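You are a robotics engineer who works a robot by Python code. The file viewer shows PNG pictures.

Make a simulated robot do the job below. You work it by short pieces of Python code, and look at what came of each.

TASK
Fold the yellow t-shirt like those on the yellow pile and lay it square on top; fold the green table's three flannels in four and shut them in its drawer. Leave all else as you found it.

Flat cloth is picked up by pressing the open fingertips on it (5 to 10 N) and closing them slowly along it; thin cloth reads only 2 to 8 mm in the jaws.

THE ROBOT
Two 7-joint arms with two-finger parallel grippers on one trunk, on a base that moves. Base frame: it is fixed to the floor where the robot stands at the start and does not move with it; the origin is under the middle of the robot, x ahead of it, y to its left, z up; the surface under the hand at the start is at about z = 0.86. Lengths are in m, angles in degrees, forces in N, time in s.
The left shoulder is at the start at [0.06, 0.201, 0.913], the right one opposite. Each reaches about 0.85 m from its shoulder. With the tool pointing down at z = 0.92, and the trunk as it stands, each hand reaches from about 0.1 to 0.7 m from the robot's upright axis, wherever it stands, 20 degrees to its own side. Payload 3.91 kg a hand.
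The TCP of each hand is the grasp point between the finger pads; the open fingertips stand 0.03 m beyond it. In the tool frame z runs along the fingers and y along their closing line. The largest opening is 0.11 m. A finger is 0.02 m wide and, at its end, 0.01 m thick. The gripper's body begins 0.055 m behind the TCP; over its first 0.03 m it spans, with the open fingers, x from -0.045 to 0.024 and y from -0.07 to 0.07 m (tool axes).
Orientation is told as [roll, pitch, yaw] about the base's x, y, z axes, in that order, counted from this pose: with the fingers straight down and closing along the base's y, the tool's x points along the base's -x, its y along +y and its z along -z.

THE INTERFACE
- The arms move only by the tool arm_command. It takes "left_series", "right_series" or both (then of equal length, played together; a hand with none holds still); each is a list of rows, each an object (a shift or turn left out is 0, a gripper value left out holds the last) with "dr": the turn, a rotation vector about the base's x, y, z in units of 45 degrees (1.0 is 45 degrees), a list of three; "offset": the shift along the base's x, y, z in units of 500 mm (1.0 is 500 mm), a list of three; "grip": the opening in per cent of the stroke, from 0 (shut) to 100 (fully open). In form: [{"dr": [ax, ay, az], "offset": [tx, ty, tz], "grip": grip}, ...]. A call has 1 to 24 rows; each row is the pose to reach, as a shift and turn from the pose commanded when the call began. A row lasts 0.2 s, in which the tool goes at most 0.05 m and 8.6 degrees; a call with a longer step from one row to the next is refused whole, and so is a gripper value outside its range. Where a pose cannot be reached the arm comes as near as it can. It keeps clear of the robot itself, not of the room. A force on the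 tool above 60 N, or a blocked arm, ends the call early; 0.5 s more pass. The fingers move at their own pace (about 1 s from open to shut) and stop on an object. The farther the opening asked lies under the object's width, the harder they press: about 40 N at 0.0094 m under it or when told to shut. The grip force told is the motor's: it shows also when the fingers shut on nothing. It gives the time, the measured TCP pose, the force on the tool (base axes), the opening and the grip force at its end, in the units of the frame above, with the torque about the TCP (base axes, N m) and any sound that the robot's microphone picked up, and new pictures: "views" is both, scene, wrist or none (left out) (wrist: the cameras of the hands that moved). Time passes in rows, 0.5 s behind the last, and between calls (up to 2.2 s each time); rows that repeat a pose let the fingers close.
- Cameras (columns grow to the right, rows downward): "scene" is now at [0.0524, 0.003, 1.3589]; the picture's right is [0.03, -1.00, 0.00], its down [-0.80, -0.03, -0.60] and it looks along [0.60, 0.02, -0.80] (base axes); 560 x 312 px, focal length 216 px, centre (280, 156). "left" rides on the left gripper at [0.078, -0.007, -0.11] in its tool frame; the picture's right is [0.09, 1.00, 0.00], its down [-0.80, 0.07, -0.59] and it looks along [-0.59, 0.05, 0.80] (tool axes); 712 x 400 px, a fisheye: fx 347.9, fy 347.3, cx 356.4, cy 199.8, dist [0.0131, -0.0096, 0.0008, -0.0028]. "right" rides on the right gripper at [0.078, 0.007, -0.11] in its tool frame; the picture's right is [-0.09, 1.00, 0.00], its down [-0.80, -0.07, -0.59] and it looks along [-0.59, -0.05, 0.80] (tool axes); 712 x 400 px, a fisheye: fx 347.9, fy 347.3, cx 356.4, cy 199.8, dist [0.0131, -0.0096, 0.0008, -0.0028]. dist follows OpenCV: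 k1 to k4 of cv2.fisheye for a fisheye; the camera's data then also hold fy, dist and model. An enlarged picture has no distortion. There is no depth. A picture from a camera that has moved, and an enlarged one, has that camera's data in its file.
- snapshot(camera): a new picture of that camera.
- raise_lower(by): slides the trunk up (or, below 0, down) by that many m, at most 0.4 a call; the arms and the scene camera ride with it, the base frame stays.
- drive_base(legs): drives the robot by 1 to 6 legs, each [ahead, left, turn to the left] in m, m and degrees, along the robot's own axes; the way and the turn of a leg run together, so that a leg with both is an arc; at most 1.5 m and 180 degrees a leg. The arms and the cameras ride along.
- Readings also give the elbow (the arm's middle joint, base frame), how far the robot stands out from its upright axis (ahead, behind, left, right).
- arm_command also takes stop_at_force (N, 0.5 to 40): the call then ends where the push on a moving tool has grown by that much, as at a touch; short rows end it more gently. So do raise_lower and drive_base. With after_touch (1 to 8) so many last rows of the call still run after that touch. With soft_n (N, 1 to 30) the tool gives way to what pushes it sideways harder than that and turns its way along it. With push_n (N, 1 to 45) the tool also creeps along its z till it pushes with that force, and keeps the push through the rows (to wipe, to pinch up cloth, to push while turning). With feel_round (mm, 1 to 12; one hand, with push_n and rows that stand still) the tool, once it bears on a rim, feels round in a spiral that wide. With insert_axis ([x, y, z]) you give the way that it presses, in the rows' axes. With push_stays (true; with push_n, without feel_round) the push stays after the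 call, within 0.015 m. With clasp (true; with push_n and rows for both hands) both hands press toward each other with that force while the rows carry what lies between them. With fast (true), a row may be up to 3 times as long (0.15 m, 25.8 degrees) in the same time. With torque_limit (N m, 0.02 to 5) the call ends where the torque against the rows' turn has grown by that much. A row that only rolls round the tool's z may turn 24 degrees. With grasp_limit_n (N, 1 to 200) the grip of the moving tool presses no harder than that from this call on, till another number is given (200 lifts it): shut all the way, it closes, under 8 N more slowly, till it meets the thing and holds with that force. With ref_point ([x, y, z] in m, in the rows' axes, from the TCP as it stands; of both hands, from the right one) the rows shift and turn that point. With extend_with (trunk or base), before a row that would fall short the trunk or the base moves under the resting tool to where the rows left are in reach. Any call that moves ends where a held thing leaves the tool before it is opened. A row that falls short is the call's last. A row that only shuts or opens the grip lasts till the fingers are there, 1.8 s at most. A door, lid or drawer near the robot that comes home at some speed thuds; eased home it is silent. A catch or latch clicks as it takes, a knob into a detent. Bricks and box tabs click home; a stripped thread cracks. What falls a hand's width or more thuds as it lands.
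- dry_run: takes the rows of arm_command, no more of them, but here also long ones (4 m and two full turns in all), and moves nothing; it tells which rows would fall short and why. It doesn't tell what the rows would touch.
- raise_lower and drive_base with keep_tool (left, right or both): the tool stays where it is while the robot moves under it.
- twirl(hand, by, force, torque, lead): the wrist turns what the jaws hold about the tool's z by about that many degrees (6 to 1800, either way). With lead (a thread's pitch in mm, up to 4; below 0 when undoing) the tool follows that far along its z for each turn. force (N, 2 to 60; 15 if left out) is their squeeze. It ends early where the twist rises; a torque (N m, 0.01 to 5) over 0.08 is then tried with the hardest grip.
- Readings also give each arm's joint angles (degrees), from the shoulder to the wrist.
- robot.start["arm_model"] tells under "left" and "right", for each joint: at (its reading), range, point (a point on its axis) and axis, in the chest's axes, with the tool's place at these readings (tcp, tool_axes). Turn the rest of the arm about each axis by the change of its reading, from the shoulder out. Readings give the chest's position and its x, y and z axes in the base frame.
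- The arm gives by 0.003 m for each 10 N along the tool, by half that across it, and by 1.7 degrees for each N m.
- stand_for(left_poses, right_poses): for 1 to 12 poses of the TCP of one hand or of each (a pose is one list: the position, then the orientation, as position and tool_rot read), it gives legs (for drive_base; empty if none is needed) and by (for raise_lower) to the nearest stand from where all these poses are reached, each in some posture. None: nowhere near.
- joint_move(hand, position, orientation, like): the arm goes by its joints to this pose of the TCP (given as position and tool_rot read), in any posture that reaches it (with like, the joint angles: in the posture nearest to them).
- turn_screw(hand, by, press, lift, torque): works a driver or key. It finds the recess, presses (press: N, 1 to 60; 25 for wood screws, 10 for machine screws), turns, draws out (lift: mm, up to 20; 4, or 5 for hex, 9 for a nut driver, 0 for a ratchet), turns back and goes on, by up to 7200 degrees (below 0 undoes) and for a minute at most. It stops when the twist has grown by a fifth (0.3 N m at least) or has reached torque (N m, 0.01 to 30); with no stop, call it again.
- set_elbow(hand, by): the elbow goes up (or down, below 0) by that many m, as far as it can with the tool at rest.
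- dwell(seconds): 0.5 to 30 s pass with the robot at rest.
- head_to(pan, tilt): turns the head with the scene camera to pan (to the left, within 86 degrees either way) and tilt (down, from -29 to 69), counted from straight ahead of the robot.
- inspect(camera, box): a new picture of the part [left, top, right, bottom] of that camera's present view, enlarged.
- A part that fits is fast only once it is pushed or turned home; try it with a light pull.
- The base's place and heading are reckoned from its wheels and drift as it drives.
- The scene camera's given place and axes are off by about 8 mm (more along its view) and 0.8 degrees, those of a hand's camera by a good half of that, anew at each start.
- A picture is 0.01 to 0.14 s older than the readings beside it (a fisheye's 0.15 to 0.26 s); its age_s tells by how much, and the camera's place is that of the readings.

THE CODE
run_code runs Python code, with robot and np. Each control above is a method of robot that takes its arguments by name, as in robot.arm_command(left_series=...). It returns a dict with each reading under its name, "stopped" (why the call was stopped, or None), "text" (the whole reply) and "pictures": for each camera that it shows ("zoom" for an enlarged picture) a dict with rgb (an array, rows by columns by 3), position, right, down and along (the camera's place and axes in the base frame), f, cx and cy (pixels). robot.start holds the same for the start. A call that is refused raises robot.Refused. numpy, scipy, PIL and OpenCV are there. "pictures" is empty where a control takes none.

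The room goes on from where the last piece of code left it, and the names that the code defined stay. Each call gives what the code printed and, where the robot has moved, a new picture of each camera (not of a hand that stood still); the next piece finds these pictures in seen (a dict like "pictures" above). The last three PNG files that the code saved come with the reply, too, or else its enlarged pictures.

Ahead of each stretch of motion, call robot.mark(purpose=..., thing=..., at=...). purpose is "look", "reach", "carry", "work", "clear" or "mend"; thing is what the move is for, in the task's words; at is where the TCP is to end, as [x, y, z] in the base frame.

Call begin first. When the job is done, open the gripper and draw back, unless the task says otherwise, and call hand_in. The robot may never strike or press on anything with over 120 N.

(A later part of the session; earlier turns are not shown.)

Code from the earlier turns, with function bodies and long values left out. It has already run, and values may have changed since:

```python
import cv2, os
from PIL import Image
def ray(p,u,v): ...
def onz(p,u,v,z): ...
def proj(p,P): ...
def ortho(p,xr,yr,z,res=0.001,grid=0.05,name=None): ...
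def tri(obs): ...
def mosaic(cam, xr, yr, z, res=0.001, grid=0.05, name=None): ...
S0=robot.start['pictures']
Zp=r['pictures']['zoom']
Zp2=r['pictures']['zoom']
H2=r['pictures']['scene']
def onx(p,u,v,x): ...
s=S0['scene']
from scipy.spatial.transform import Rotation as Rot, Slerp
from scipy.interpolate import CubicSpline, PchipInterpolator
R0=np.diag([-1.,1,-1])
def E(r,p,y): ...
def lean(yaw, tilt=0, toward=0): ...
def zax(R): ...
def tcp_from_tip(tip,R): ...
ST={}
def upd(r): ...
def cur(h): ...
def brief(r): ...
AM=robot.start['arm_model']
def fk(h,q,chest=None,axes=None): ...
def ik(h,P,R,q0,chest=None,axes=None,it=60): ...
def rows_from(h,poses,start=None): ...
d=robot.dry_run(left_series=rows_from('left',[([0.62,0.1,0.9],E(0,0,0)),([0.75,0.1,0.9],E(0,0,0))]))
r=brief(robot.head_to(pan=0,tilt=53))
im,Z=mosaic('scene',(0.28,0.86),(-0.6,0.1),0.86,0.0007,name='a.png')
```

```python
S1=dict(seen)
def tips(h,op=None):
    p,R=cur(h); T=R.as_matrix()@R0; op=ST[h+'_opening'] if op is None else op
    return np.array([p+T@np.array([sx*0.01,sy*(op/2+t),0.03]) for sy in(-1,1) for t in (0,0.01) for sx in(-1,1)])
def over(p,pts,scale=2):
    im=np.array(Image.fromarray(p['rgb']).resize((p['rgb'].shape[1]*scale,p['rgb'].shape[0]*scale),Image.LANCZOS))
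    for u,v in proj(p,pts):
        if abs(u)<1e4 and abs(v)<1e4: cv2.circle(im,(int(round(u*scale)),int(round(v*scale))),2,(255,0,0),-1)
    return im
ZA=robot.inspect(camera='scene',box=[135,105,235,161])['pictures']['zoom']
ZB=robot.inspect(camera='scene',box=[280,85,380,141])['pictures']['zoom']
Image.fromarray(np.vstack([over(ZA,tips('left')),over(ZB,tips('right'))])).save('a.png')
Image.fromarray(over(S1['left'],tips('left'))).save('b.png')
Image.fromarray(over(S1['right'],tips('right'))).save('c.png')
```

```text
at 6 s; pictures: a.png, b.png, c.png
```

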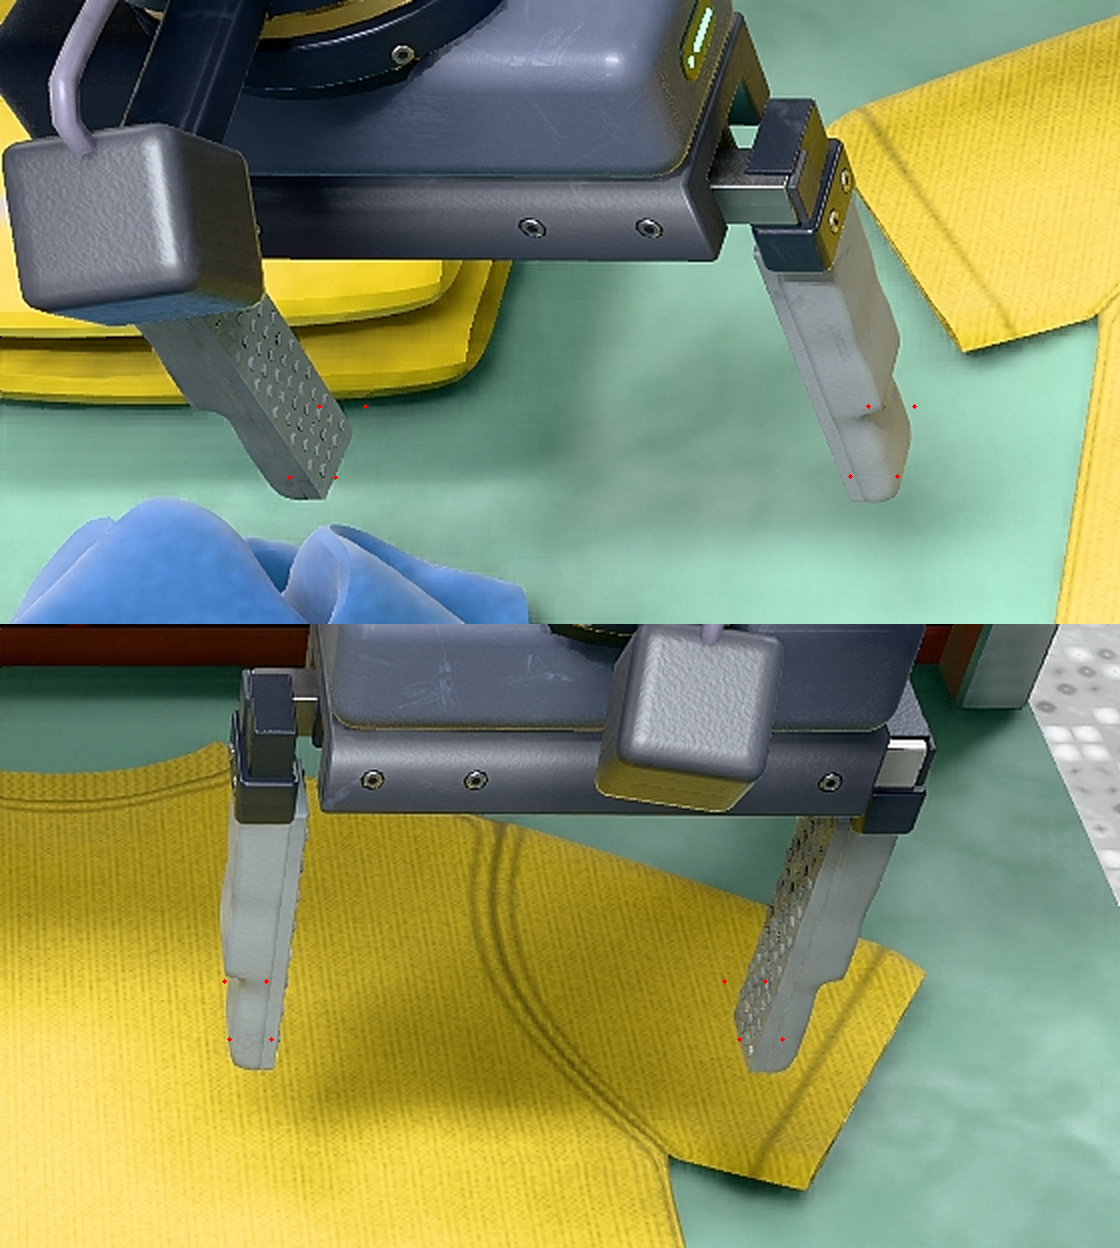

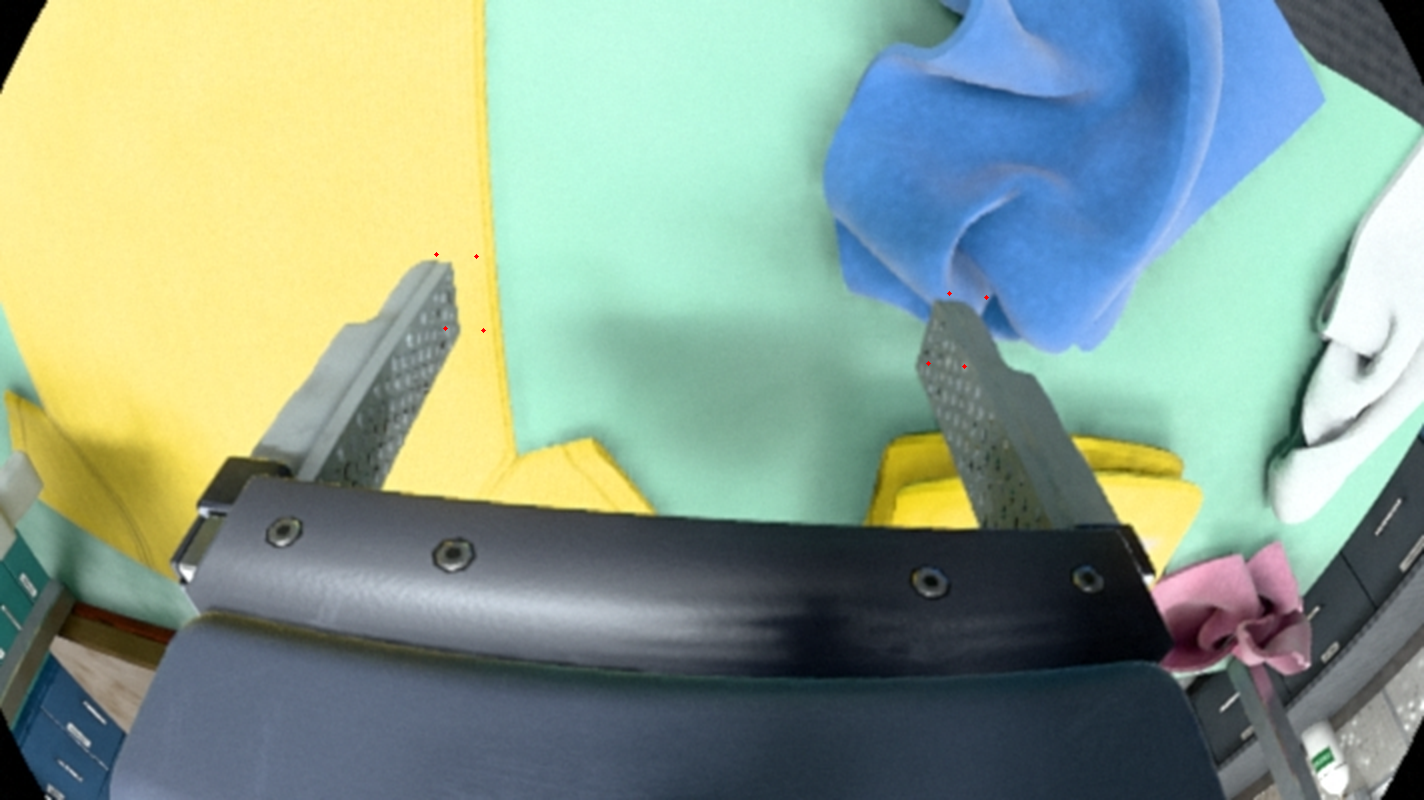

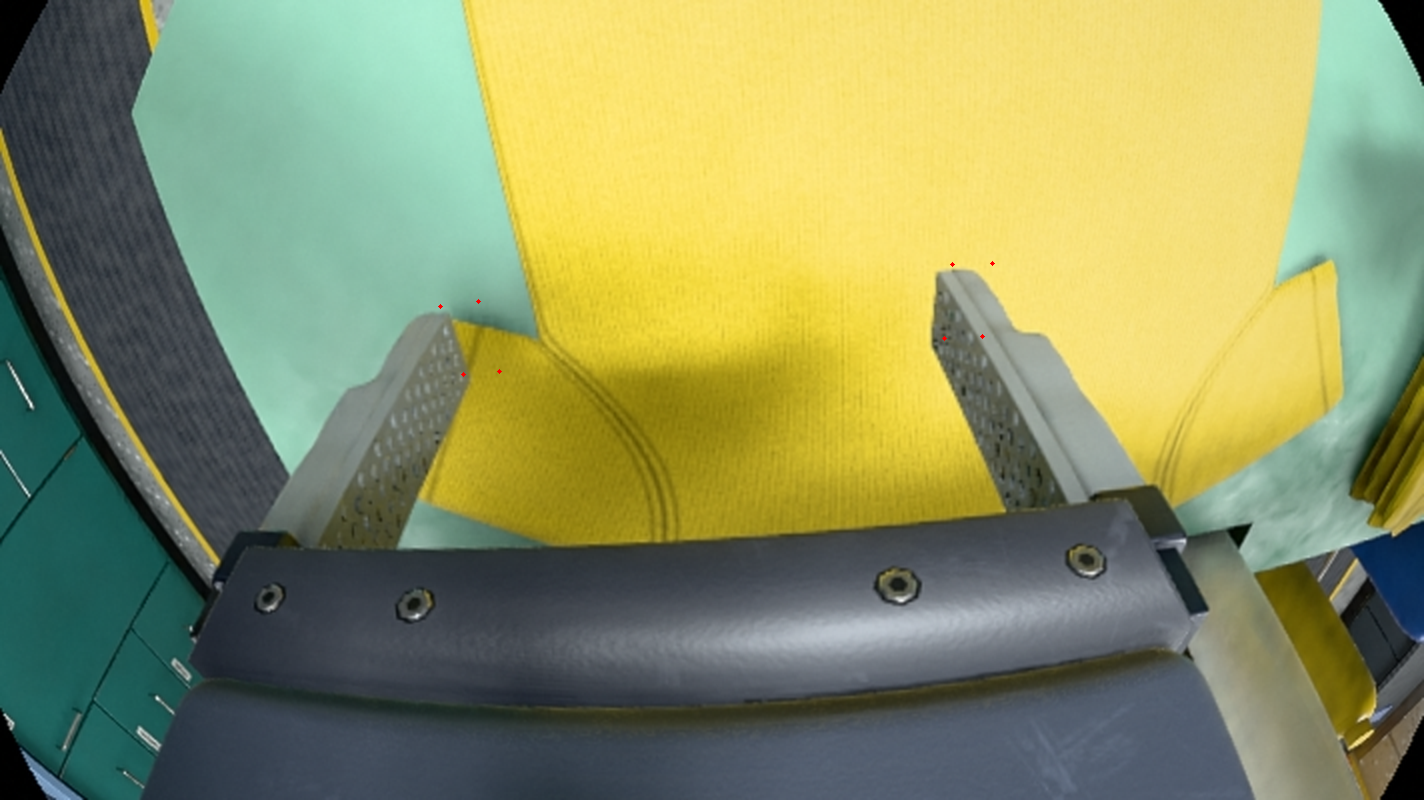

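```python
from scipy.optimize import least_squares
def corr(p,c):
    q=dict(p); M=np.array([p['right'],p['down'],p['along']]).T
    q['position']=np.array(p['position'])+M@c[:3]
    M2=M@Rot.from_rotvec(c[3:6]).as_matrix()
    q['right'],q['down'],q['along']=M2.T
    return q
def tippt(h,sx,sy):
    p,R=cur(h); T=R.as_matrix()@R0
    return (p,T,np.array([sx*0.0095,sy*ST[h+'_opening']/2,0.03]))
known=[('scene',ZA,325/2,498/2,tippt('left',1,1)),('scene',ZA,352/2,430/2,tippt('left',-1,1)),('scene',ZA,848/2,500/2,tippt('left',1,-1)),
('scene',ZB,274/2,444/2,tippt('right',1,1)),('scene',ZB,750/2,447/2,tippt('right',1,-1)),('scene',ZB,734/2,388/2,tippt('right',-1,-1)),
('left',S1['left'],451/2,131,tippt('left',1,-1)),('left',S1['left'],230,165,tippt('left',-1,-1)),('left',S1['left'],467,150,tippt('left',1,1)),('left',S1['left'],458.5,183.5,tippt('left',-1,1)),
('right',S1['right'],226,156.5,tippt('right',1,-1)),('right',S1['right'],235,191.5,tippt('right',-1,-1)),('right',S1['right'],468.5,136,tippt('right',1,1)),('right',S1['right'],466,172.5,tippt('right',-1,1))]
flat=[[('scene',ZA,1099/2,157),('left',S1['left'],258,227.5),('right',S1['right'],637.5,143.5)],
[('scene',ZA,482.5,175.5),('left',S1['left'],296,219),('right',S1['right'],666.5,130)],
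[('scene',ZB,334,265.5),('right',S1['right'],270.5,170)],
[('scene',ZB,462.5,173.5),('right',S1['right'],210,249.5)],
[('scene',Z,484.5,155),('right',S1['right'],66,55.5)],
[('scene',S0['scene'],444.5,177.5),('right',S0['right'],14,63)],
[('scene',S0['scene'],299,120.5),('right',S0['right'],454,209)],
[('scene',S0['scene'],323.5,184.5),('left',S0['left'],16,54)],
[('scene',S0['scene'],91,191),('left',S0['left'],669,59)]]
ci={'scene':0,'left':6,'right':12}
def resid(x):
    out=[]
    for c,p,u,v,(o,T,l) in known:
        q=corr(p,x[ci[c]:ci[c]+6]); P=o+T@(l+np.array([0,np.sign(l[1])*x[20],x[19]]))
        out+=list((proj(q,P)-[u,v])/p['f']/0.003)
    for i,ob in enumerate(flat):
        P=np.array([x[21+2*i],x[22+2*i],x[18]])
        for c,p,u,v in ob:
            q=corr(p,x[ci[c]:ci[c]+6]); out+=list((proj(q,P)-[u,v])/p['f']/(0.003 if i<5 else 0.005))
    sg=np.r_[[.005,.005,.008],[.009]*3,[.003]*3,[.005]*3,[.003]*3,[.005]*3]
    return np.r_[out,x[:18]/sg,(x[18]-0.862)/0.005,x[19]/0.001,x[20]/0.001]
x0=np.r_[np.zeros(18),0.86,0,0,np.concatenate([onz(o[0][1],o[0][2],o[0][3],0.86)[:2] for o in flat])]
so=least_squares(resid,x0); x=so.x
print(x[:18].reshape(3,6),x[18:21]); print(np.round(so.fun,1)); print(x[21:].reshape(-1,2))
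CAL={k:x[i:i+6].copy() for k,i in ci.items()}
def shot(cam,box=None):
    if box is None: return corr(robot.snapshot(camera=cam)['pictures'][cam],CAL[cam])
    return corr(robot.inspect(camera=cam,box=[int(b) for b in box])['pictures']['zoom'],CAL[cam])
def top(cam,xr,yr,z,res=0.0007,grid=0.05,name=None):
    p=shot(cam)
    if cam!='scene': 
        ortho(p,xr,yr,z,res,grid,name); return p
    C=np.array([[x,y,z] for x in xr for y in yr]); uv=proj(p,C); H,W=p['rgb'].shape[:2]
    q=shot(cam,[max(0,uv[:,0].min()-2),max(0,uv[:,1].min()-2),min(W,uv[:,0].max()+2),min(H,uv[:,1].max()+2)])
    ortho(q,xr,yr,z,res,grid,name); return q
Zc=corr(Z,CAL['scene'])
for n,(u,v) in dict(hemL=(332,463),hemR=(804,459),pitL=(373,188),pitR=(740,187),slL=(330,199),suL=(288,129),slR=(784,196),suR=(820,128),nL=(501,58),nR=(609,58)).items(): print(n,onz(Zc,u/2,v/2,x[18]))
```

```text
[[ 0.0007 -0.0025  0.0048  0.0093 -0.0018 -0.0073]
 [ 0.0042 -0.0012  0.0012 -0.002   0.0038 -0.0047]
 [ 0.0056 -0.0018  0.0031  0.0038 -0.0029  0.0025]] [ 0.8647 -0.0005  0.0007]
[-0.3 -0.   0.1  0.   0.1  0.1  0.1  0.1  0.3  0.2  0.5  0.5  0.6 -0.6 -0.1  0.7  0.4 -0.3 -0.9 -0.3 -0.8  0.6  1.  -1.   0.6  0.7  0.   0.2  0.6
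  0.4 -0.1  0.7  0.4 -0.4 -0.1  0.5  0.5  0.1 -1.  -0.2  0.3  0.2  0.1  0.  -1.8 -1.6 -1.  -0.5  0.3  0.   0.3 -0.   0.1  0.1  0.2  0.  -0.4 -0.4
 -0.2 -0.2 -0.2 -0.  -0.2  0.   0.1 -0.9  0.3 -0.4  0.1 -0.5  0.6  1.  -0.2 -0.8  1.4 -0.4  0.4 -0.4  0.8 -0.9  1.9 -0.6  1.   0.8 -0.6  0.5  0.5
 -0.5  0.7]
[[ 0.6008 -0.0707]
 [ 0.5828 -0.0357]
 [ 0.6371 -0.4019]
 [ 0.7274 -0.4807]
 [ 0.5182 -0.5734]
 [ 0.3778 -0.4265]
 [ 0.5825 -0.039 ]
 [ 0.3432 -0.1006]
 [ 0.3019  0.4933]]
hemL [ 0.3428 -0.1012  0.8647]
hemR [ 0.3779 -0.4264  0.8647]
pitL [ 0.6017 -0.07    0.8647]
pitR [ 0.6363 -0.4003  0.8647]
slL [ 0.5846 -0.0349  0.8647]
suL [0.6704 0.0296 0.8647]
slR [ 0.629  -0.4389  0.8647]
suR [ 0.7238 -0.4832  0.8647]
nL [ 0.8007 -0.1616  0.8647]
nR [ 0.8123 -0.2753  0.8647]
at 6 s; pictures: none, as the robot has not moved
```

```python
a=shot('left',[400,0,600,190]); b=shot('left',[560,150,712,350]); c=shot('right',[200,130,300,230])
for n,(u,v) in dict(nr=(397,224),fr=(392,47),fl=(153,55),nl=(160,240),eye=(226,137),neckL=(205,46),neckR=(340,39)).items(): print(n,onz(corr(Zp,CAL['scene']),u,v,0.896))
for n,(u,v) in dict(nr=(156,262),nl=(638,195),eye=(373,371)).items(): print(n,onz(corr(Zp2,CAL['right']),u,v,0.896))
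print(tri([(corr(Zp,CAL['scene']),226,137),(corr(Zp2,CAL['right']),373,371)]))
```

```text
nr [0.5588 0.0934 0.896 ]
fr [0.7557 0.118  0.896 ]
fl [0.7371 0.2978 0.896 ]
nl [0.5373 0.2433 0.896 ]
eye [0.6423 0.2225 0.896 ]
neckL [0.7505 0.261  0.896 ]
neckR [0.7644 0.1592 0.896 ]
nr [0.5624 0.0899 0.896 ]
nl [0.5457 0.2624 0.896 ]
eye [0.6403 0.2213 0.896 ]
(array([0.6413, 0.2222, 0.896 ]), [array([0.1, 0.9]), array([0.4, 1.3])])
at 6 s; pictures: 029_zoom.png, 030_zoom.png, 031_zoom.png
```

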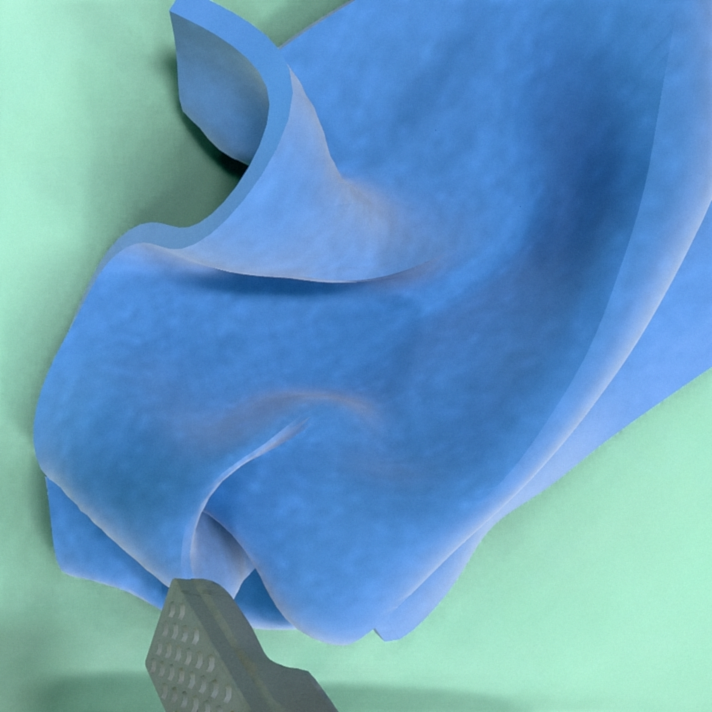

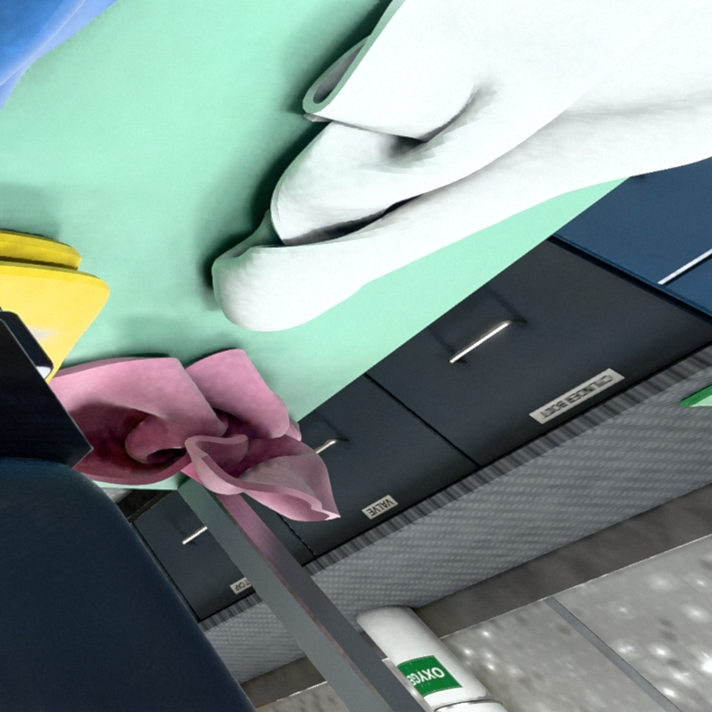

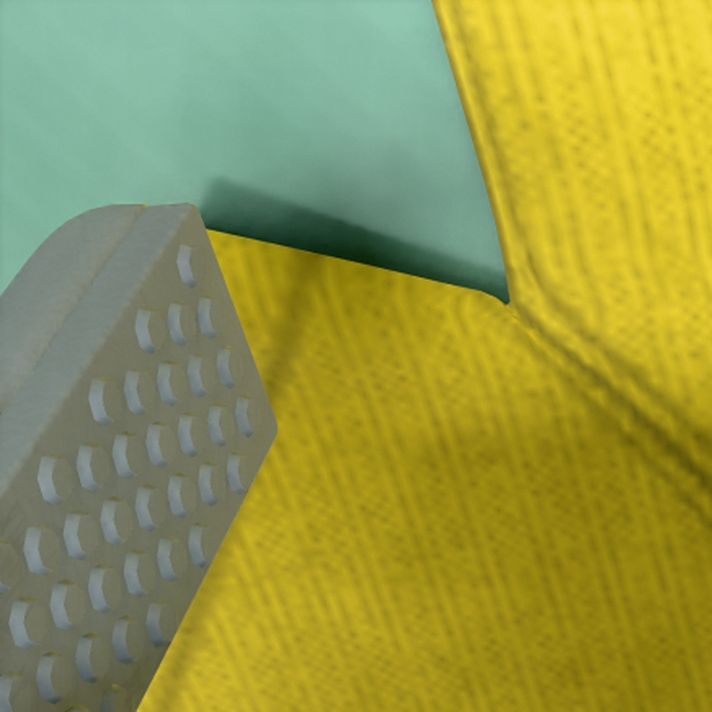

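```python
ZT=0.861
class Fr:
    def __init__(s,o,yaw): s.o=np.array(o[:2],float); s.yaw=yaw; a=np.radians(yaw); s.u=np.array([np.cos(a),np.sin(a)]); s.v=np.array([-np.sin(a),np.cos(a)])
    def __call__(s,u,v,z): return np.r_[s.o+u*s.u+v*s.v,z]
    def inv(s,P): d=np.array(P)[...,:2]-s.o; return np.stack([d@s.u,d@s.v],-1)
SH=Fr((0.3603,-0.2638),6.1)
def op2g(op): return float(np.clip(op/0.11*100,0,100))
def curve(wps,ts=None):
    # wps: list of (pos,Rot,grip); gives f(s), s in 0..1
    P=np.array([w[0] for w in wps],float); Rs=Rot.concatenate([w[1] for w in wps])
    if ts is None:
        d=np.linalg.norm(np.diff(P,axis=0),axis=1)/0.05; a=np.array([np.degrees((Rs[i+1]*Rs[i].inv()).magnitude()) for i in range(len(wps)-1)])/8.6
        ts=np.r_[0,np.cumsum(np.maximum(np.maximum(d,a),1e-3))]
    ts=np.array(ts,float); ts=ts/ts[-1]
    fp=PchipInterpolator(ts,P) if len(wps)>2 else (lambda s:P[0]+(P[1]-P[0])*s)
    sl=Slerp(ts,Rs); G=[w[2] if len(w)>2 else None for w in wps]
    idx=[i for i,g in enumerate(G) if g is not None]
    def f(s):
        s=float(np.clip(s,0,1))
        g=float(np.interp(s,ts[idx],[G[i] for i in idx])) if idx else None
        return (np.array(fp(s)),sl(s),g)
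    return f
def ease(n,a=0.25):
    t=np.linspace(0,1,400); v=np.minimum(1,np.minimum(t+0.02,1.02-t)/a); s=np.r_[0,np.cumsum((v[1:]+v[:-1])/2)]; s/=s[-1]
    return np.interp(np.arange(1,n+1)/n,t,s)
def sample(fs,step=0.04,ang=7.8,nmin=2):
    for n in range(nmin,200):
        ss=np.r_[0,ease(n)]; ok=True; out={}
        for h,f in fs.items():
            ps=[f(s) for s in ss]; out[h]=ps[1:]
            for a,b in zip(ps,ps[1:]):
                if np.linalg.norm(a[0]-b[0])>step or np.degrees((b[1]*a[1].inv()).magnitude())>ang: ok=False;break
            if not ok: break
        if ok: return out
def fixgrip(ps,g0):
    # no tiny changes of the opening
    out=[];last=g0
    for i,(p,R,g) in enumerate(ps):
        if g is not None and (last is None or abs(g-last)>=3.2 or (i==len(ps)-1 and abs(g-last)>=2.8)): last=g; out.append((p,R,g))
        else: out.append((p,R,None))
    return out
def play(pl,dry=False,quiet=False,**kw):
    n=len(next(iter(pl.values()))); start={h:cur(h) for h in pl}
    if dry:
        idx=np.unique(np.linspace(0,n-1,min(n,24)).round().astype(int))
        t=robot.dry_run(**{h+'_series':rows_from(h,[pl[h][i] for i in idx]) for h in pl})['text']; print('dry:',t); return t
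    k=int(np.ceil(n/24)); cuts=np.linspace(0,n,k+1).round().astype(int)
    for a,b in zip(cuts,cuts[1:]):
        r=robot.arm_command(**{h+'_series':rows_from(h,pl[h][a:b],start[h]) for h in pl},**kw); upd(r)
        if r['stopped']: break
        start={h:cur(h) for h in pl}
    if not quiet or r['stopped']: brief(r)
    return r
def plan(left=None,right=None,step=0.04,ang=7.8,tl=None,tr=None,nmin=2):
    fs={};g0={}
    for h,w,t in(('left',left,tl),('right',right,tr)):
        if w is None: continue
        p,R=cur(h); anyg=any(len(x)>2 and x[2] is not None for x in w); g0[h]=op2g(ST[h+'_opening'])
        fs[h]=curve([(p,R,g0[h] if anyg else None)]+list(w),t)
    pl=sample(fs,step,ang,nmin)
    return {h:fixgrip(pl[h],g0[h]) for h in pl}
def segd(a,b,c,d):
    t=np.linspace(0,1,15)[:,None]; A=a+(b-a)*t;B=c+(d-c)*t
    return np.linalg.norm(A[:,None]-B[None],axis=-1).min()
def check(pl,chest=None,every=1,verbose=False):
    q={h:ST[h+'_joint angles'] for h in('left','right')}; n=len(next(iter(pl.values()))); res=[]
    for i in range(0,n,every):
        K={};row=[]
        for h in q:
            P,R=(pl[h][i][:2] if h in pl else cur(h))
            q[h],e,pts=ik(h,P,R,q[h],chest); K[h]=[pts[1],pts[3],pts[5],P-0.07*zax(R)]
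            hi=max([p[2] for p in (pts[3],pts[5]) if p[0]>0.39-0.105*p[1]-0.07]+[0])
            row+=[e,hi,np.linalg.norm(pts[5]-pts[1])]
        row.append(min(segd(K['left'][a],K['left'][a+1],K['right'][b],K['right'][b+1]) for a in range(3) for b in range(3)))
        res.append(row)
        if verbose: print(i,np.round(row,3),np.round(q['left']),np.round(q['right']))
    res=np.array(res); print('n',n,'L err/top/ext',res[:,:3].max(0),'R',res[:,3:6].max(0),'arm gap',res[:,6].min())
def fold_arc(F,u,v0,v1,yaw,tilt1,z0,z1,hk=0.8,fwd=0,n=8,u1=None,tilt0=0):
    # finger tips go on an arc from v0 to v1; the hand leans into the way
    out=[];sg=np.sign(v1-v0);r=abs(v1-v0)/2; u1=u if u1 is None else u1
    for k in range(1,n+1):
        s=k/n;a=np.pi*s
        tip=F(u+(u1-u)*s,(v0+v1)/2-sg*r*np.cos(a),z0+(z1-z0)*s+hk*r*np.sin(a))
        R=lean(0,fwd*s,F.yaw)*lean(yaw,tilt0+(tilt1-tilt0)*s,F.yaw-sg*90)
        out.append((tcp_from_tip(tip,R),R))
    return out
Rv=E(0,0,SH.yaw)
gL=SH(0.336,0.248-0.018,0.905); gR=SH(0.014,0.159-0.014,0.905)
pl=plan(left=[(gL+[-0.03,0,0.04],Rv,op2g(0.036)),(gL,Rv,op2g(0.036))],right=[(gR+[0.02,-0.02,0.04],Rv,op2g(0.028)),(gR,Rv,op2g(0.028))])
aL=fold_arc(SH,0.336,0.212,-0.027,SH.yaw,25,0.865,0.88,fwd=15); aR=fold_arc(SH,0.014,0.131,0.054,SH.yaw,30,0.865,0.88,hk=0.9)
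full={'left':pl['left']+aL,'right':pl['right']+aR}
check(full,verbose=True); play(full,dry=True)
```

```text
0 [0.    1.195 0.439 0.    1.196 0.503 0.337] [-12.   7.   2.  95. -20.  84.  17.] [-17.  25.  11.  79. -23.  86.  30.]
1 [0.    1.195 0.453 0.    1.195 0.494 0.311] [-11.  10.   2.  92. -20.  84.  16.] [-19.  24.  12.  81. -22.  86.  34.]
2 [0.    1.193 0.472 0.    1.194 0.482 0.278] [-11.  14.   1.  87. -20.  84.  15.] [-23.  24.  13.  84. -22.  85.  40.]
3 [0.    1.188 0.491 0.    1.19  0.472 0.255] [-10.  18.   1.  82. -20.  84.  14.] [-27.  24.  14.  87. -21.  84.  45.]
4 [0.    1.183 0.509 0.    1.186 0.464 0.238] [-10.  23.   1.  77. -20.  84.  13.] [-30.  25.  16.  89. -21.  83.  50.]
5 [0.    1.175 0.525 0.    1.18  0.459 0.22 ] [ -9.  27.   1.  72. -20.  85.  13.] [-34.  26.  17.  90. -20.  81.  55.]
6 [0.    1.167 0.54  0.    1.173 0.455 0.202] [ -9.  31.   0.  68. -20.  85.  12.] [-37.  27.  18.  91. -20.  80.  60.]
7 [0.    1.184 0.553 0.    1.164 0.452 0.184] [ -8.  35.   0.  64. -20.  85.  11.] [-40.  29.  18.  92. -20.  78.  64.]
8 [0.    1.172 0.564 0.    1.154 0.45  0.166] [ -8.  38.   0.  60. -20.  85.  11.] [-42.  31.  19.  92. -20.  77.  67.]
9 [0.    1.161 0.57  0.    1.138 0.446 0.151] [ -7.  41.   0.  57. -20.  84.  10.] [-45.  33.  19.  94. -20.  74.  70.]
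10 [0.    1.153 0.573 0.    1.118 0.439 0.138] [ -6.  43.   0.  57. -20.  83.  10.] [-46.  35.  19.  95. -21.  71.  72.]
11 [0.    1.15  0.574 0.    1.11  0.436 0.132] [ -6.  44.  -0.  56. -20.  83.  10.] [-46.  36.  19.  96. -21.  70.  73.]
12 [0.    1.159 0.578 0.    1.115 0.415 0.149] [-12.  44.  -1.  54. -23.  85.  14.] [-43.  31.  20. 101. -20.  66.  71.]
13 [0.    1.169 0.588 0.    1.126 0.405 0.154] [-17.  44.  -2.  51. -25.  89.  17.] [-40.  27.  21. 103. -17.  64.  68.]
14 [0.    1.19  0.599 0.    1.133 0.392 0.15 ] [-23.  47.  -2.  46. -28.  93.  21.] [-36.  23.  22. 106. -15.  61.  64.]
15 [0.    1.196 0.612 0.    1.134 0.375 0.141] [-29.  52.  -3.  40. -30.  96.  25.] [-32.  18.  23. 110. -11.  58.  60.]
16 [0.    1.186 0.622 0.    1.129 0.357 0.128] [-33.  58.  -4.  34. -32.  99.  29.] [-28.  14.  23. 114.  -8.  55.  54.]
17 [0.    1.162 0.629 0.    1.118 0.338 0.116] [-37.  64.  -6.  29. -34.  99.  33.] [-23.  11.  23. 118.  -3.  51.  47.]
18 [0.    1.127 0.63  0.    1.102 0.319 0.109] [-39.  68.  -7.  28. -35.  98.  37.] [-19.   9.  23. 121.   2.  46.  40.]
19 [0.    1.089 0.625 0.    1.084 0.302 0.11 ] [-40.  71.  -8.  32. -37.  94.  41.] [-16.   9.  23. 125.   7.  41.  32.]
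n 20 L err/top/ext [0.0002 1.1955 0.6303] R [0.0001 1.1958 0.5034] arm gap 0.10929201826140758
dry: every row is in reach
at 6 s; pictures: scene
```

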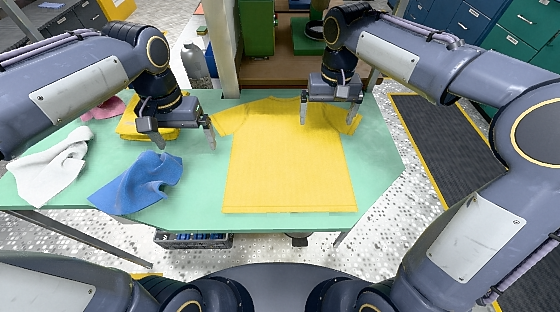

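```python
robot.mark(purpose='reach',thing='yellow t-shirt: left sleeve and hem corner',at=list(map(float,gL)))
r=play(pl,views='both')
def wz(h,box=[256,70,456,270]): return shot(h,box)
a=wz('left');b=wz('right')
Image.fromarray(np.hstack([a['rgb'],b['rgb']])).save('a.png')
```

```text
t 9.7 stopped None base [0.095, -0.2616, 5.2] chest z 0.913
  left [0.6688, 0.0003, 0.9058] [0.0, -0.3, 6.2] F [-0.3, 0.1, 0.1] open 0.036 gf 0.1 elb [0.357, 0.023, 1.154] q [-6.6, 43.1, -0.3, 57.3, -20.0, 81.9, 10.5]
  right [0.3584, -0.1178, 0.9048] [0.0, -0.2, 6.3] F [0.1, -0.3, 0.1] open 0.0279 gf 0.0 elb [0.301, -0.406, 1.2201] q [-47.0, 35.6, 17.9, 96.2, -20.9, 69.2, 73.0]
  > left joints allow a turn about the tool's z of: [190.0, -140.0]
  > right joints allow a turn about the tool's z of: [30.0, -280.0]
at 10 s; pictures: scene, right, left, a.png
```

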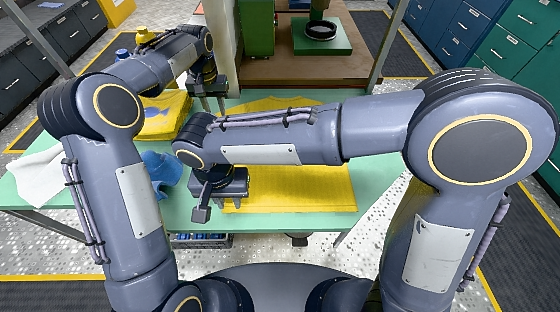

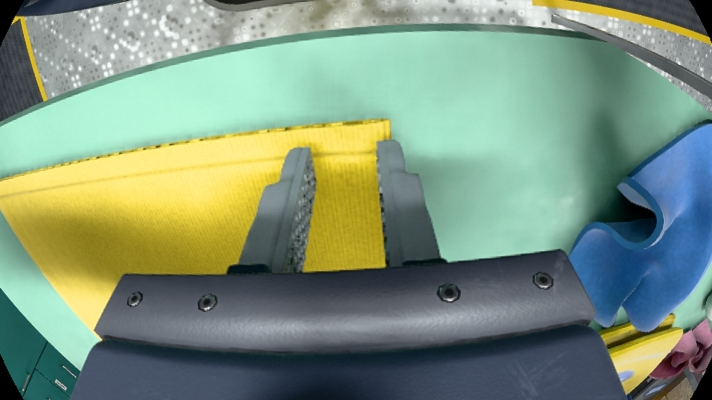

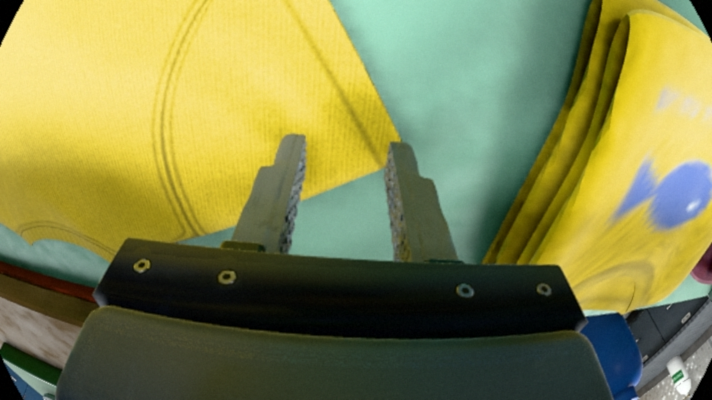

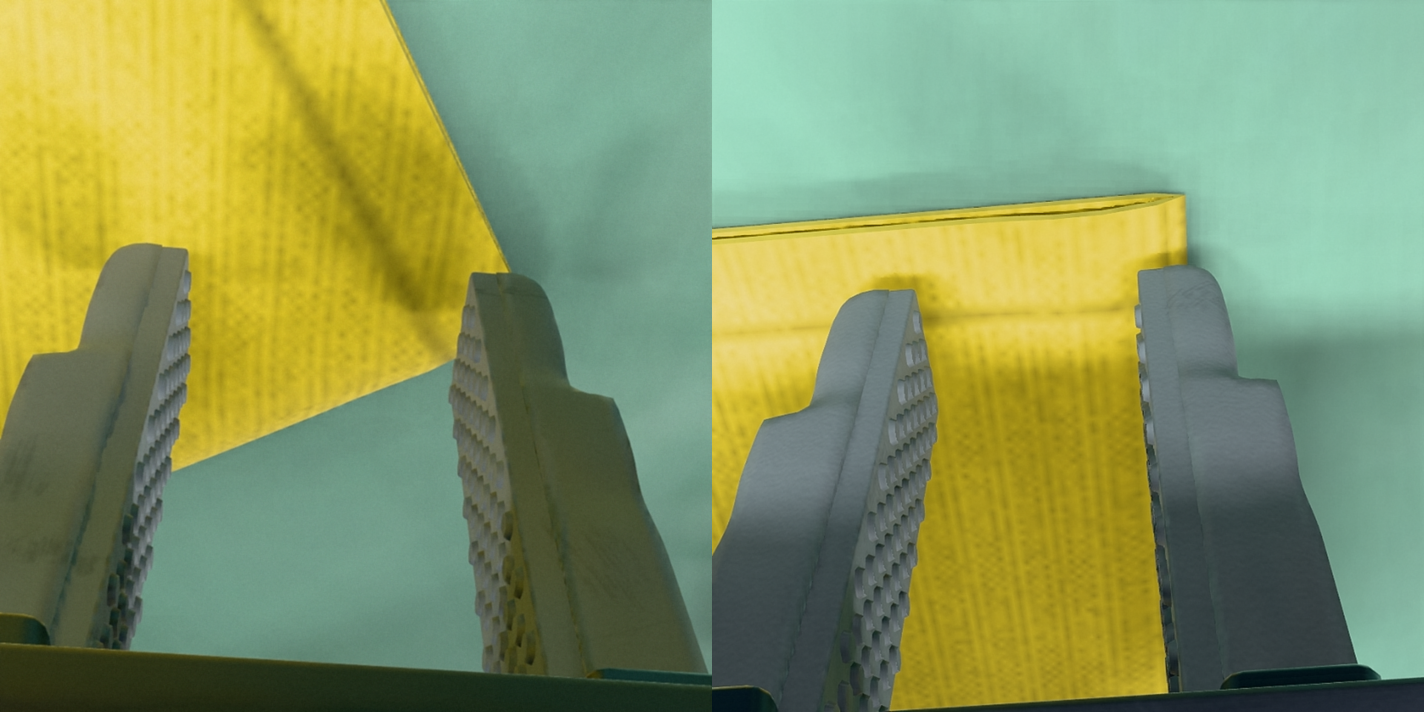

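```python
robot.mark(purpose='work',thing='yellow t-shirt: pinch left sleeve and hem corner',at=list(map(float,gL-[0,0,0.012])))
still=[{'offset':[0,0,0]}]*6
r=brief(robot.arm_command(left_series=still,right_series=still,push_n=7))
```

```text
t 11.1 stopped None base [0.095, -0.2616, 5.2] chest z 0.9133
  left [0.6689, -0.0002, 0.8922] [0.0, -0.4, 6.2] F [0.5, 0.0, 5.6] open 0.036 gf 0.1 elb [0.359, 0.024, 1.152] q [-6.1, 43.6, -0.4, 59.1, -20.0, 79.7, 10.8]
  right [0.3586, -0.118, 0.8928] [0.0, -0.3, 6.3] F [0.1, -1.4, 6.9] open 0.0279 gf 0.0 elb [0.303, -0.402, 1.219] q [-46.9, 36.5, 17.5, 97.5, -21.4, 67.2, 73.3]
  > left joints allow a turn about the tool's z of: [200.0, -140.0]
  > right joints allow a turn about the tool's z of: [30.0, -280.0]
at 11 s; pictures: scene, right, left
```

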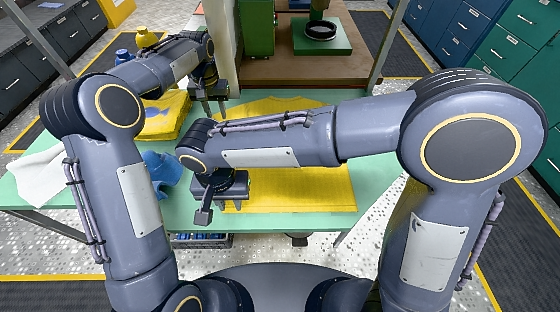

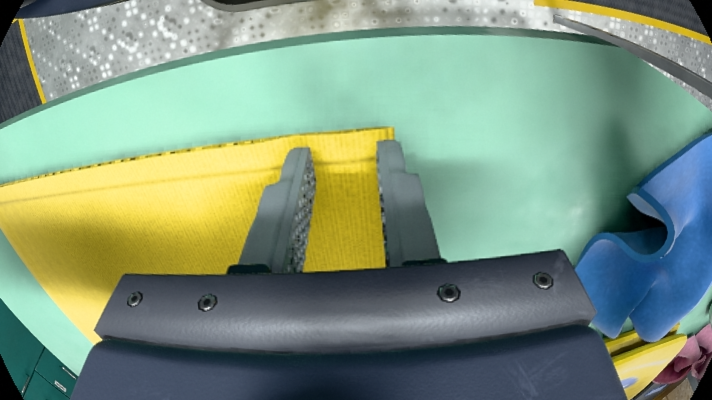

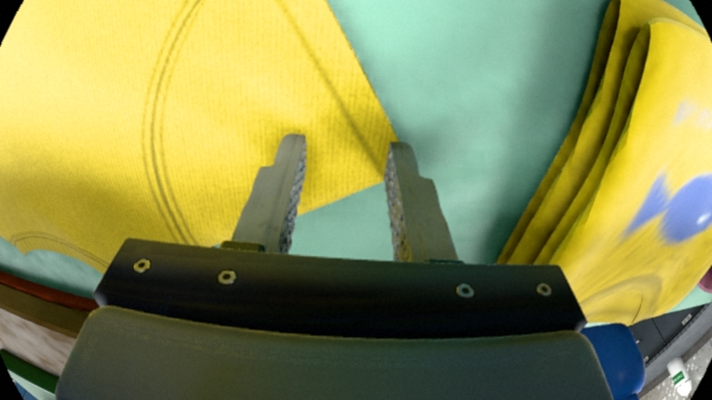

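```python
def pinch_rows(op0,shift,n=6,tail=2):
    # shift: unit vector (3) along which the hand moves by half the closing (or zeros)
    ops=list(np.linspace(op0,0.013,n)[1:])
    last=op0; rows=[]; sh=np.array(shift,float)
    seq=ops+[0.0]*(1+tail); prev=op0
    for o in seq:
        d={'offset':[float(x) for x in sh*(op0-max(prev,0.006))/2/0.5]}
        if o==0 or last-o>=0.0031: d['grip']=op2g(o); last=o
        rows.append(d); prev=o
    return rows
vin=np.r_[-SH.v,0]
r=brief(robot.arm_command(left_series=pinch_rows(0.036,vin,5),right_series=pinch_rows(0.028,vin,5),push_n=7))
a=wz('left');b=wz('right')
Image.fromarray(np.hstack([a['rgb'],b['rgb']])).save('a.png')
```

```text
t 13.2 stopped None base [0.095, -0.2616, 5.2] chest z 0.913
  left [0.6706, -0.0136, 0.8923] [0.1, -0.2, 5.9] F [-0.1, 1.6, 6.1] open 0.0048 gf 4.1 elb [0.363, 0.017, 1.151] q [-7.5, 44.3, -0.4, 58.6, -20.1, 80.1, 11.9]
  right [0.3593, -0.1277, 0.893] [0.0, -0.3, 6.3] F [-0.1, 1.1, 6.3] open 0.0048 gf 10.9 elb [0.301, -0.41, 1.221] q [-46.1, 35.0, 17.4, 99.2, -21.3, 66.7, 72.7]
  > left joints allow a turn about the tool's z of: [200.0, -150.0]
  > right joints allow a turn about the tool's z of: [130.0, -280.0]
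at 13 s; pictures: scene, right, left, a.png
```

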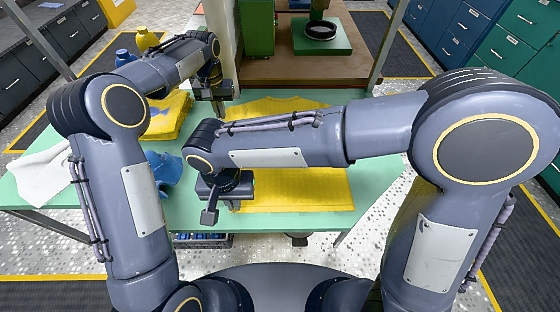

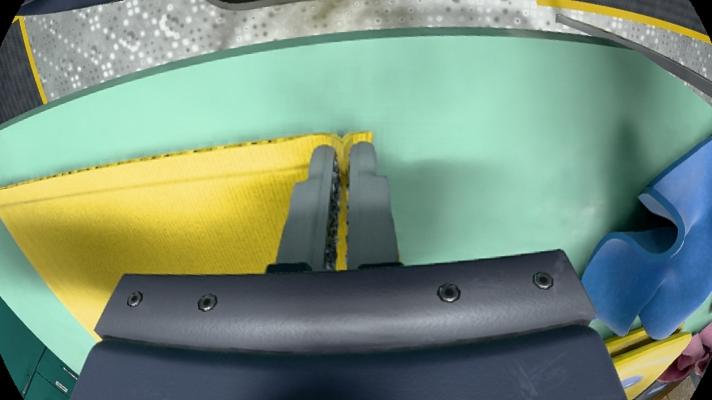

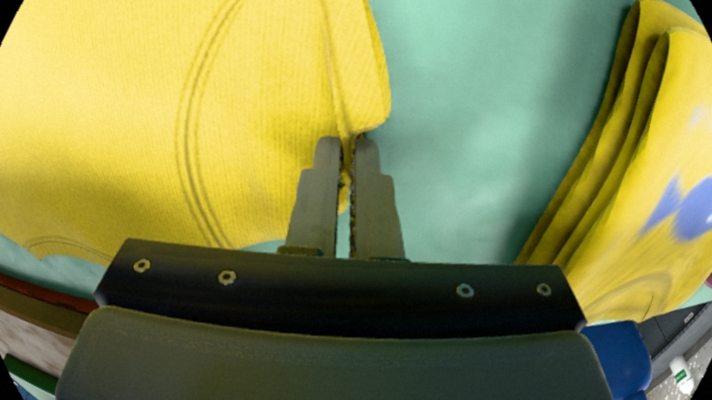

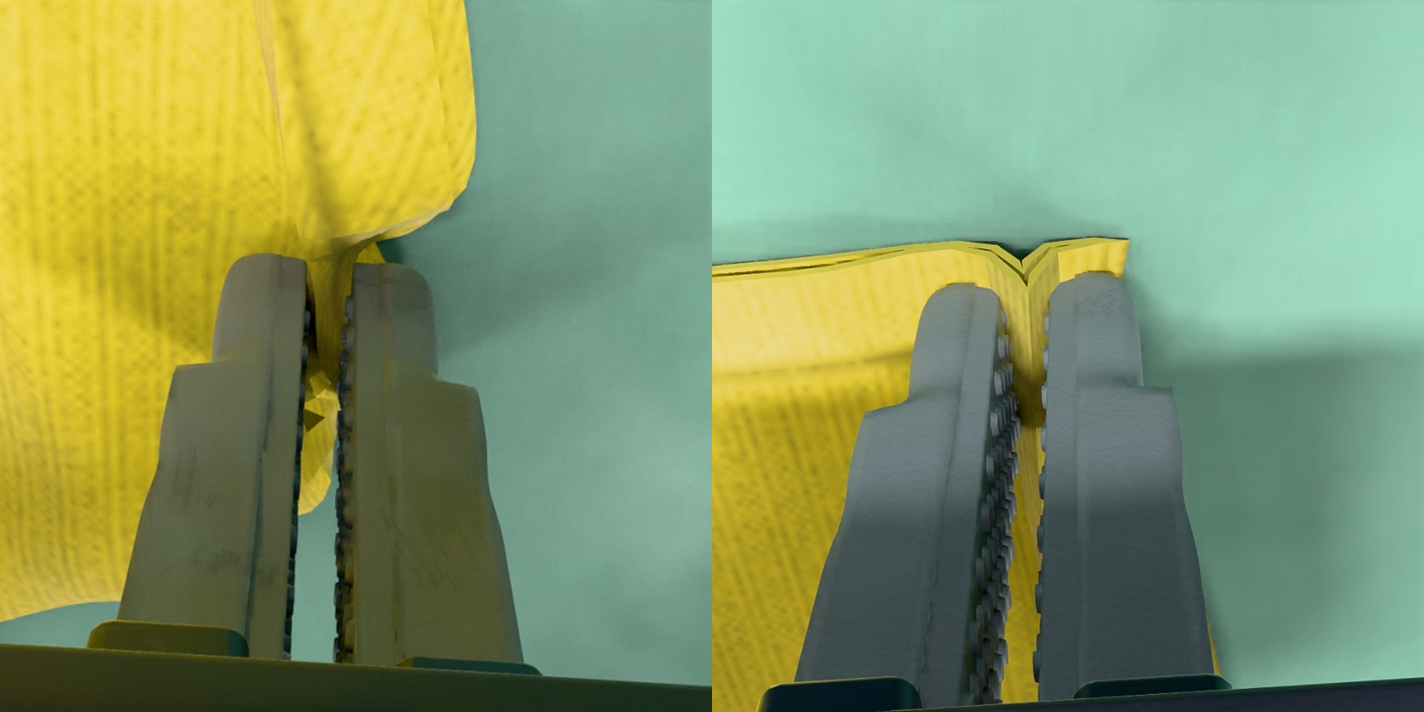

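```python
for h in('left','right'): print(h,SH.inv(cur(h)[0]))
aL=fold_arc(SH,0.336,0.215,-0.026,SH.yaw,25,0.863,0.882,fwd=15); aR=fold_arc(SH,0.0135,0.134,0.055,SH.yaw,30,0.863,0.877,hk=0.9)
ts=np.arange(9)
pl=plan(left=aL,right=aR,tl=ts,tr=ts,step=0.028)
check(pl); play(pl,dry=True)
robot.mark(purpose='work',thing='yellow t-shirt: fold the left side in',at=list(map(float,aL[-1][0])))
r=play(pl)
a=wz('left',[206,20,506,320]);b=wz('right',[206,20,506,320])
Image.fromarray(np.hstack([a['rgb'],b['rgb']])).save('a.png')
```

```text
left [0.3351 0.2158]
right [0.0135 0.1354]
n 18 L err/top/ext [0.0002 1.1963 0.6311] R [0.0002 1.1328 0.422 ] arm gap 0.10971561914245834
dry: every row is in reach
t 18.0 stopped None base [0.095, -0.2616, 5.2] chest z 0.9129
  left [0.6916, -0.2686, 0.9051] [24.7, -14.7, 6.2] F [-0.3, -0.2, 0.5] open 0.0031 gf 39.6 elb [0.388, -0.192, 1.091] q [-40.9, 70.3, -9.6, 33.0, -35.1, 93.7, 41.1]
  right [0.3691, -0.2249, 0.9009] [30.0, 0.4, 5.9] F [0.0, -0.2, 0.2] open 0.0048 gf 10.5 elb [0.23, -0.553, 1.232] q [-17.5, 9.0, 20.8, 125.7, 7.7, 40.6, 31.7]
  > left joints allow a turn about the tool's z of: [220.0, -130.0]
  > right joints allow a turn about the tool's z of: [50.0, -210.0]
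at 18 s; pictures: scene, right, left, a.png
```

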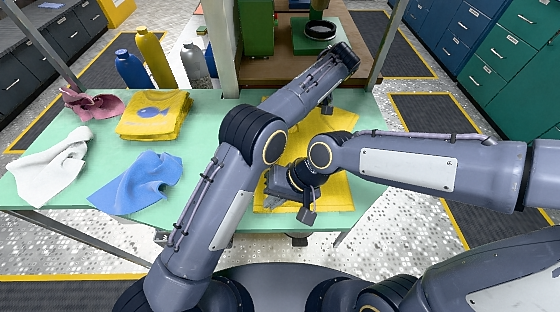

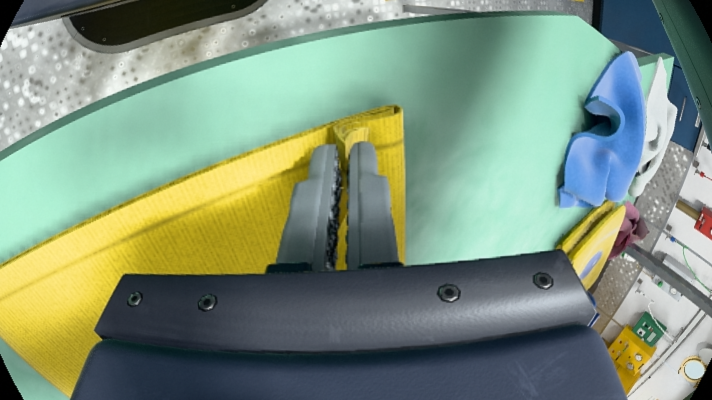

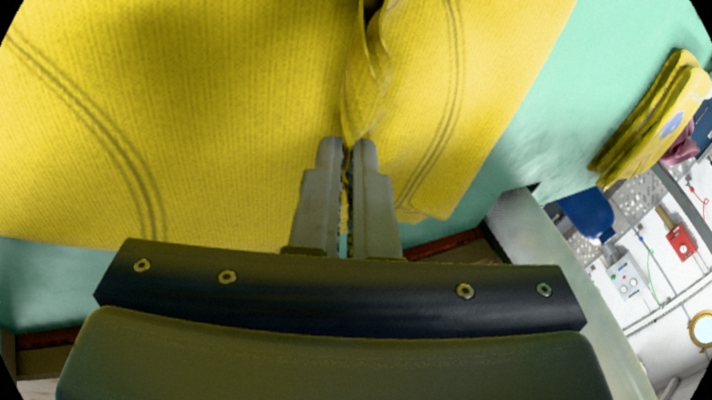

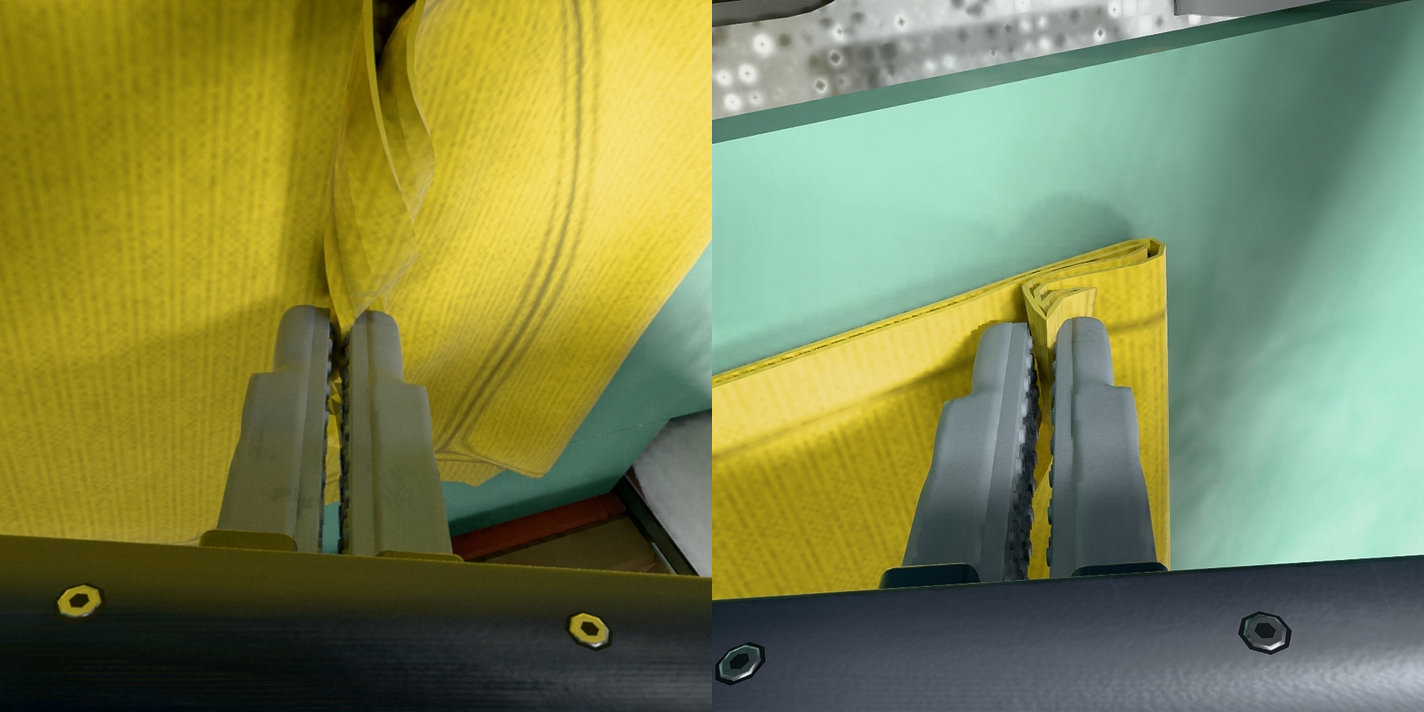

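```python
for u,v in[(1166-712,245),(1168-712,400),(1170-712,550)]: print('R',SH.inv(onz(b,u,v,0.866)))
for u,v in[(548,473),(620,370),(710,245)]: print('L',SH.inv(onz(a,u,v,0.866)))
def orthoF(p,F,ur,vr,z,res=0.0007,grid=0.05,name=None):
    q=dict(p); M=np.array([[F.u[0],F.u[1],0],[F.v[0],F.v[1],0],[0,0,1]])
    q['position']=M@(np.array(p['position'])-np.r_[F.o,0])
    for k in('right','down','along'): q[k]=M@np.array(p[k])
    return ortho(q,ur,vr,z,res,grid,name)
Image.fromarray(np.hstack([orthoF(shot(h),SH,(-0.05,0.5),(-0.2,0.2),0.866) for h in('left','right')])).save('a.png')
```

```text
R [-0.0008  0.0918]
R [0.044  0.0915]
R [0.1028 0.0912]
L [0.4443 0.0963]
L [0.3823 0.0969]
L [0.3292 0.0987]
at 18 s; pictures: a.png
```

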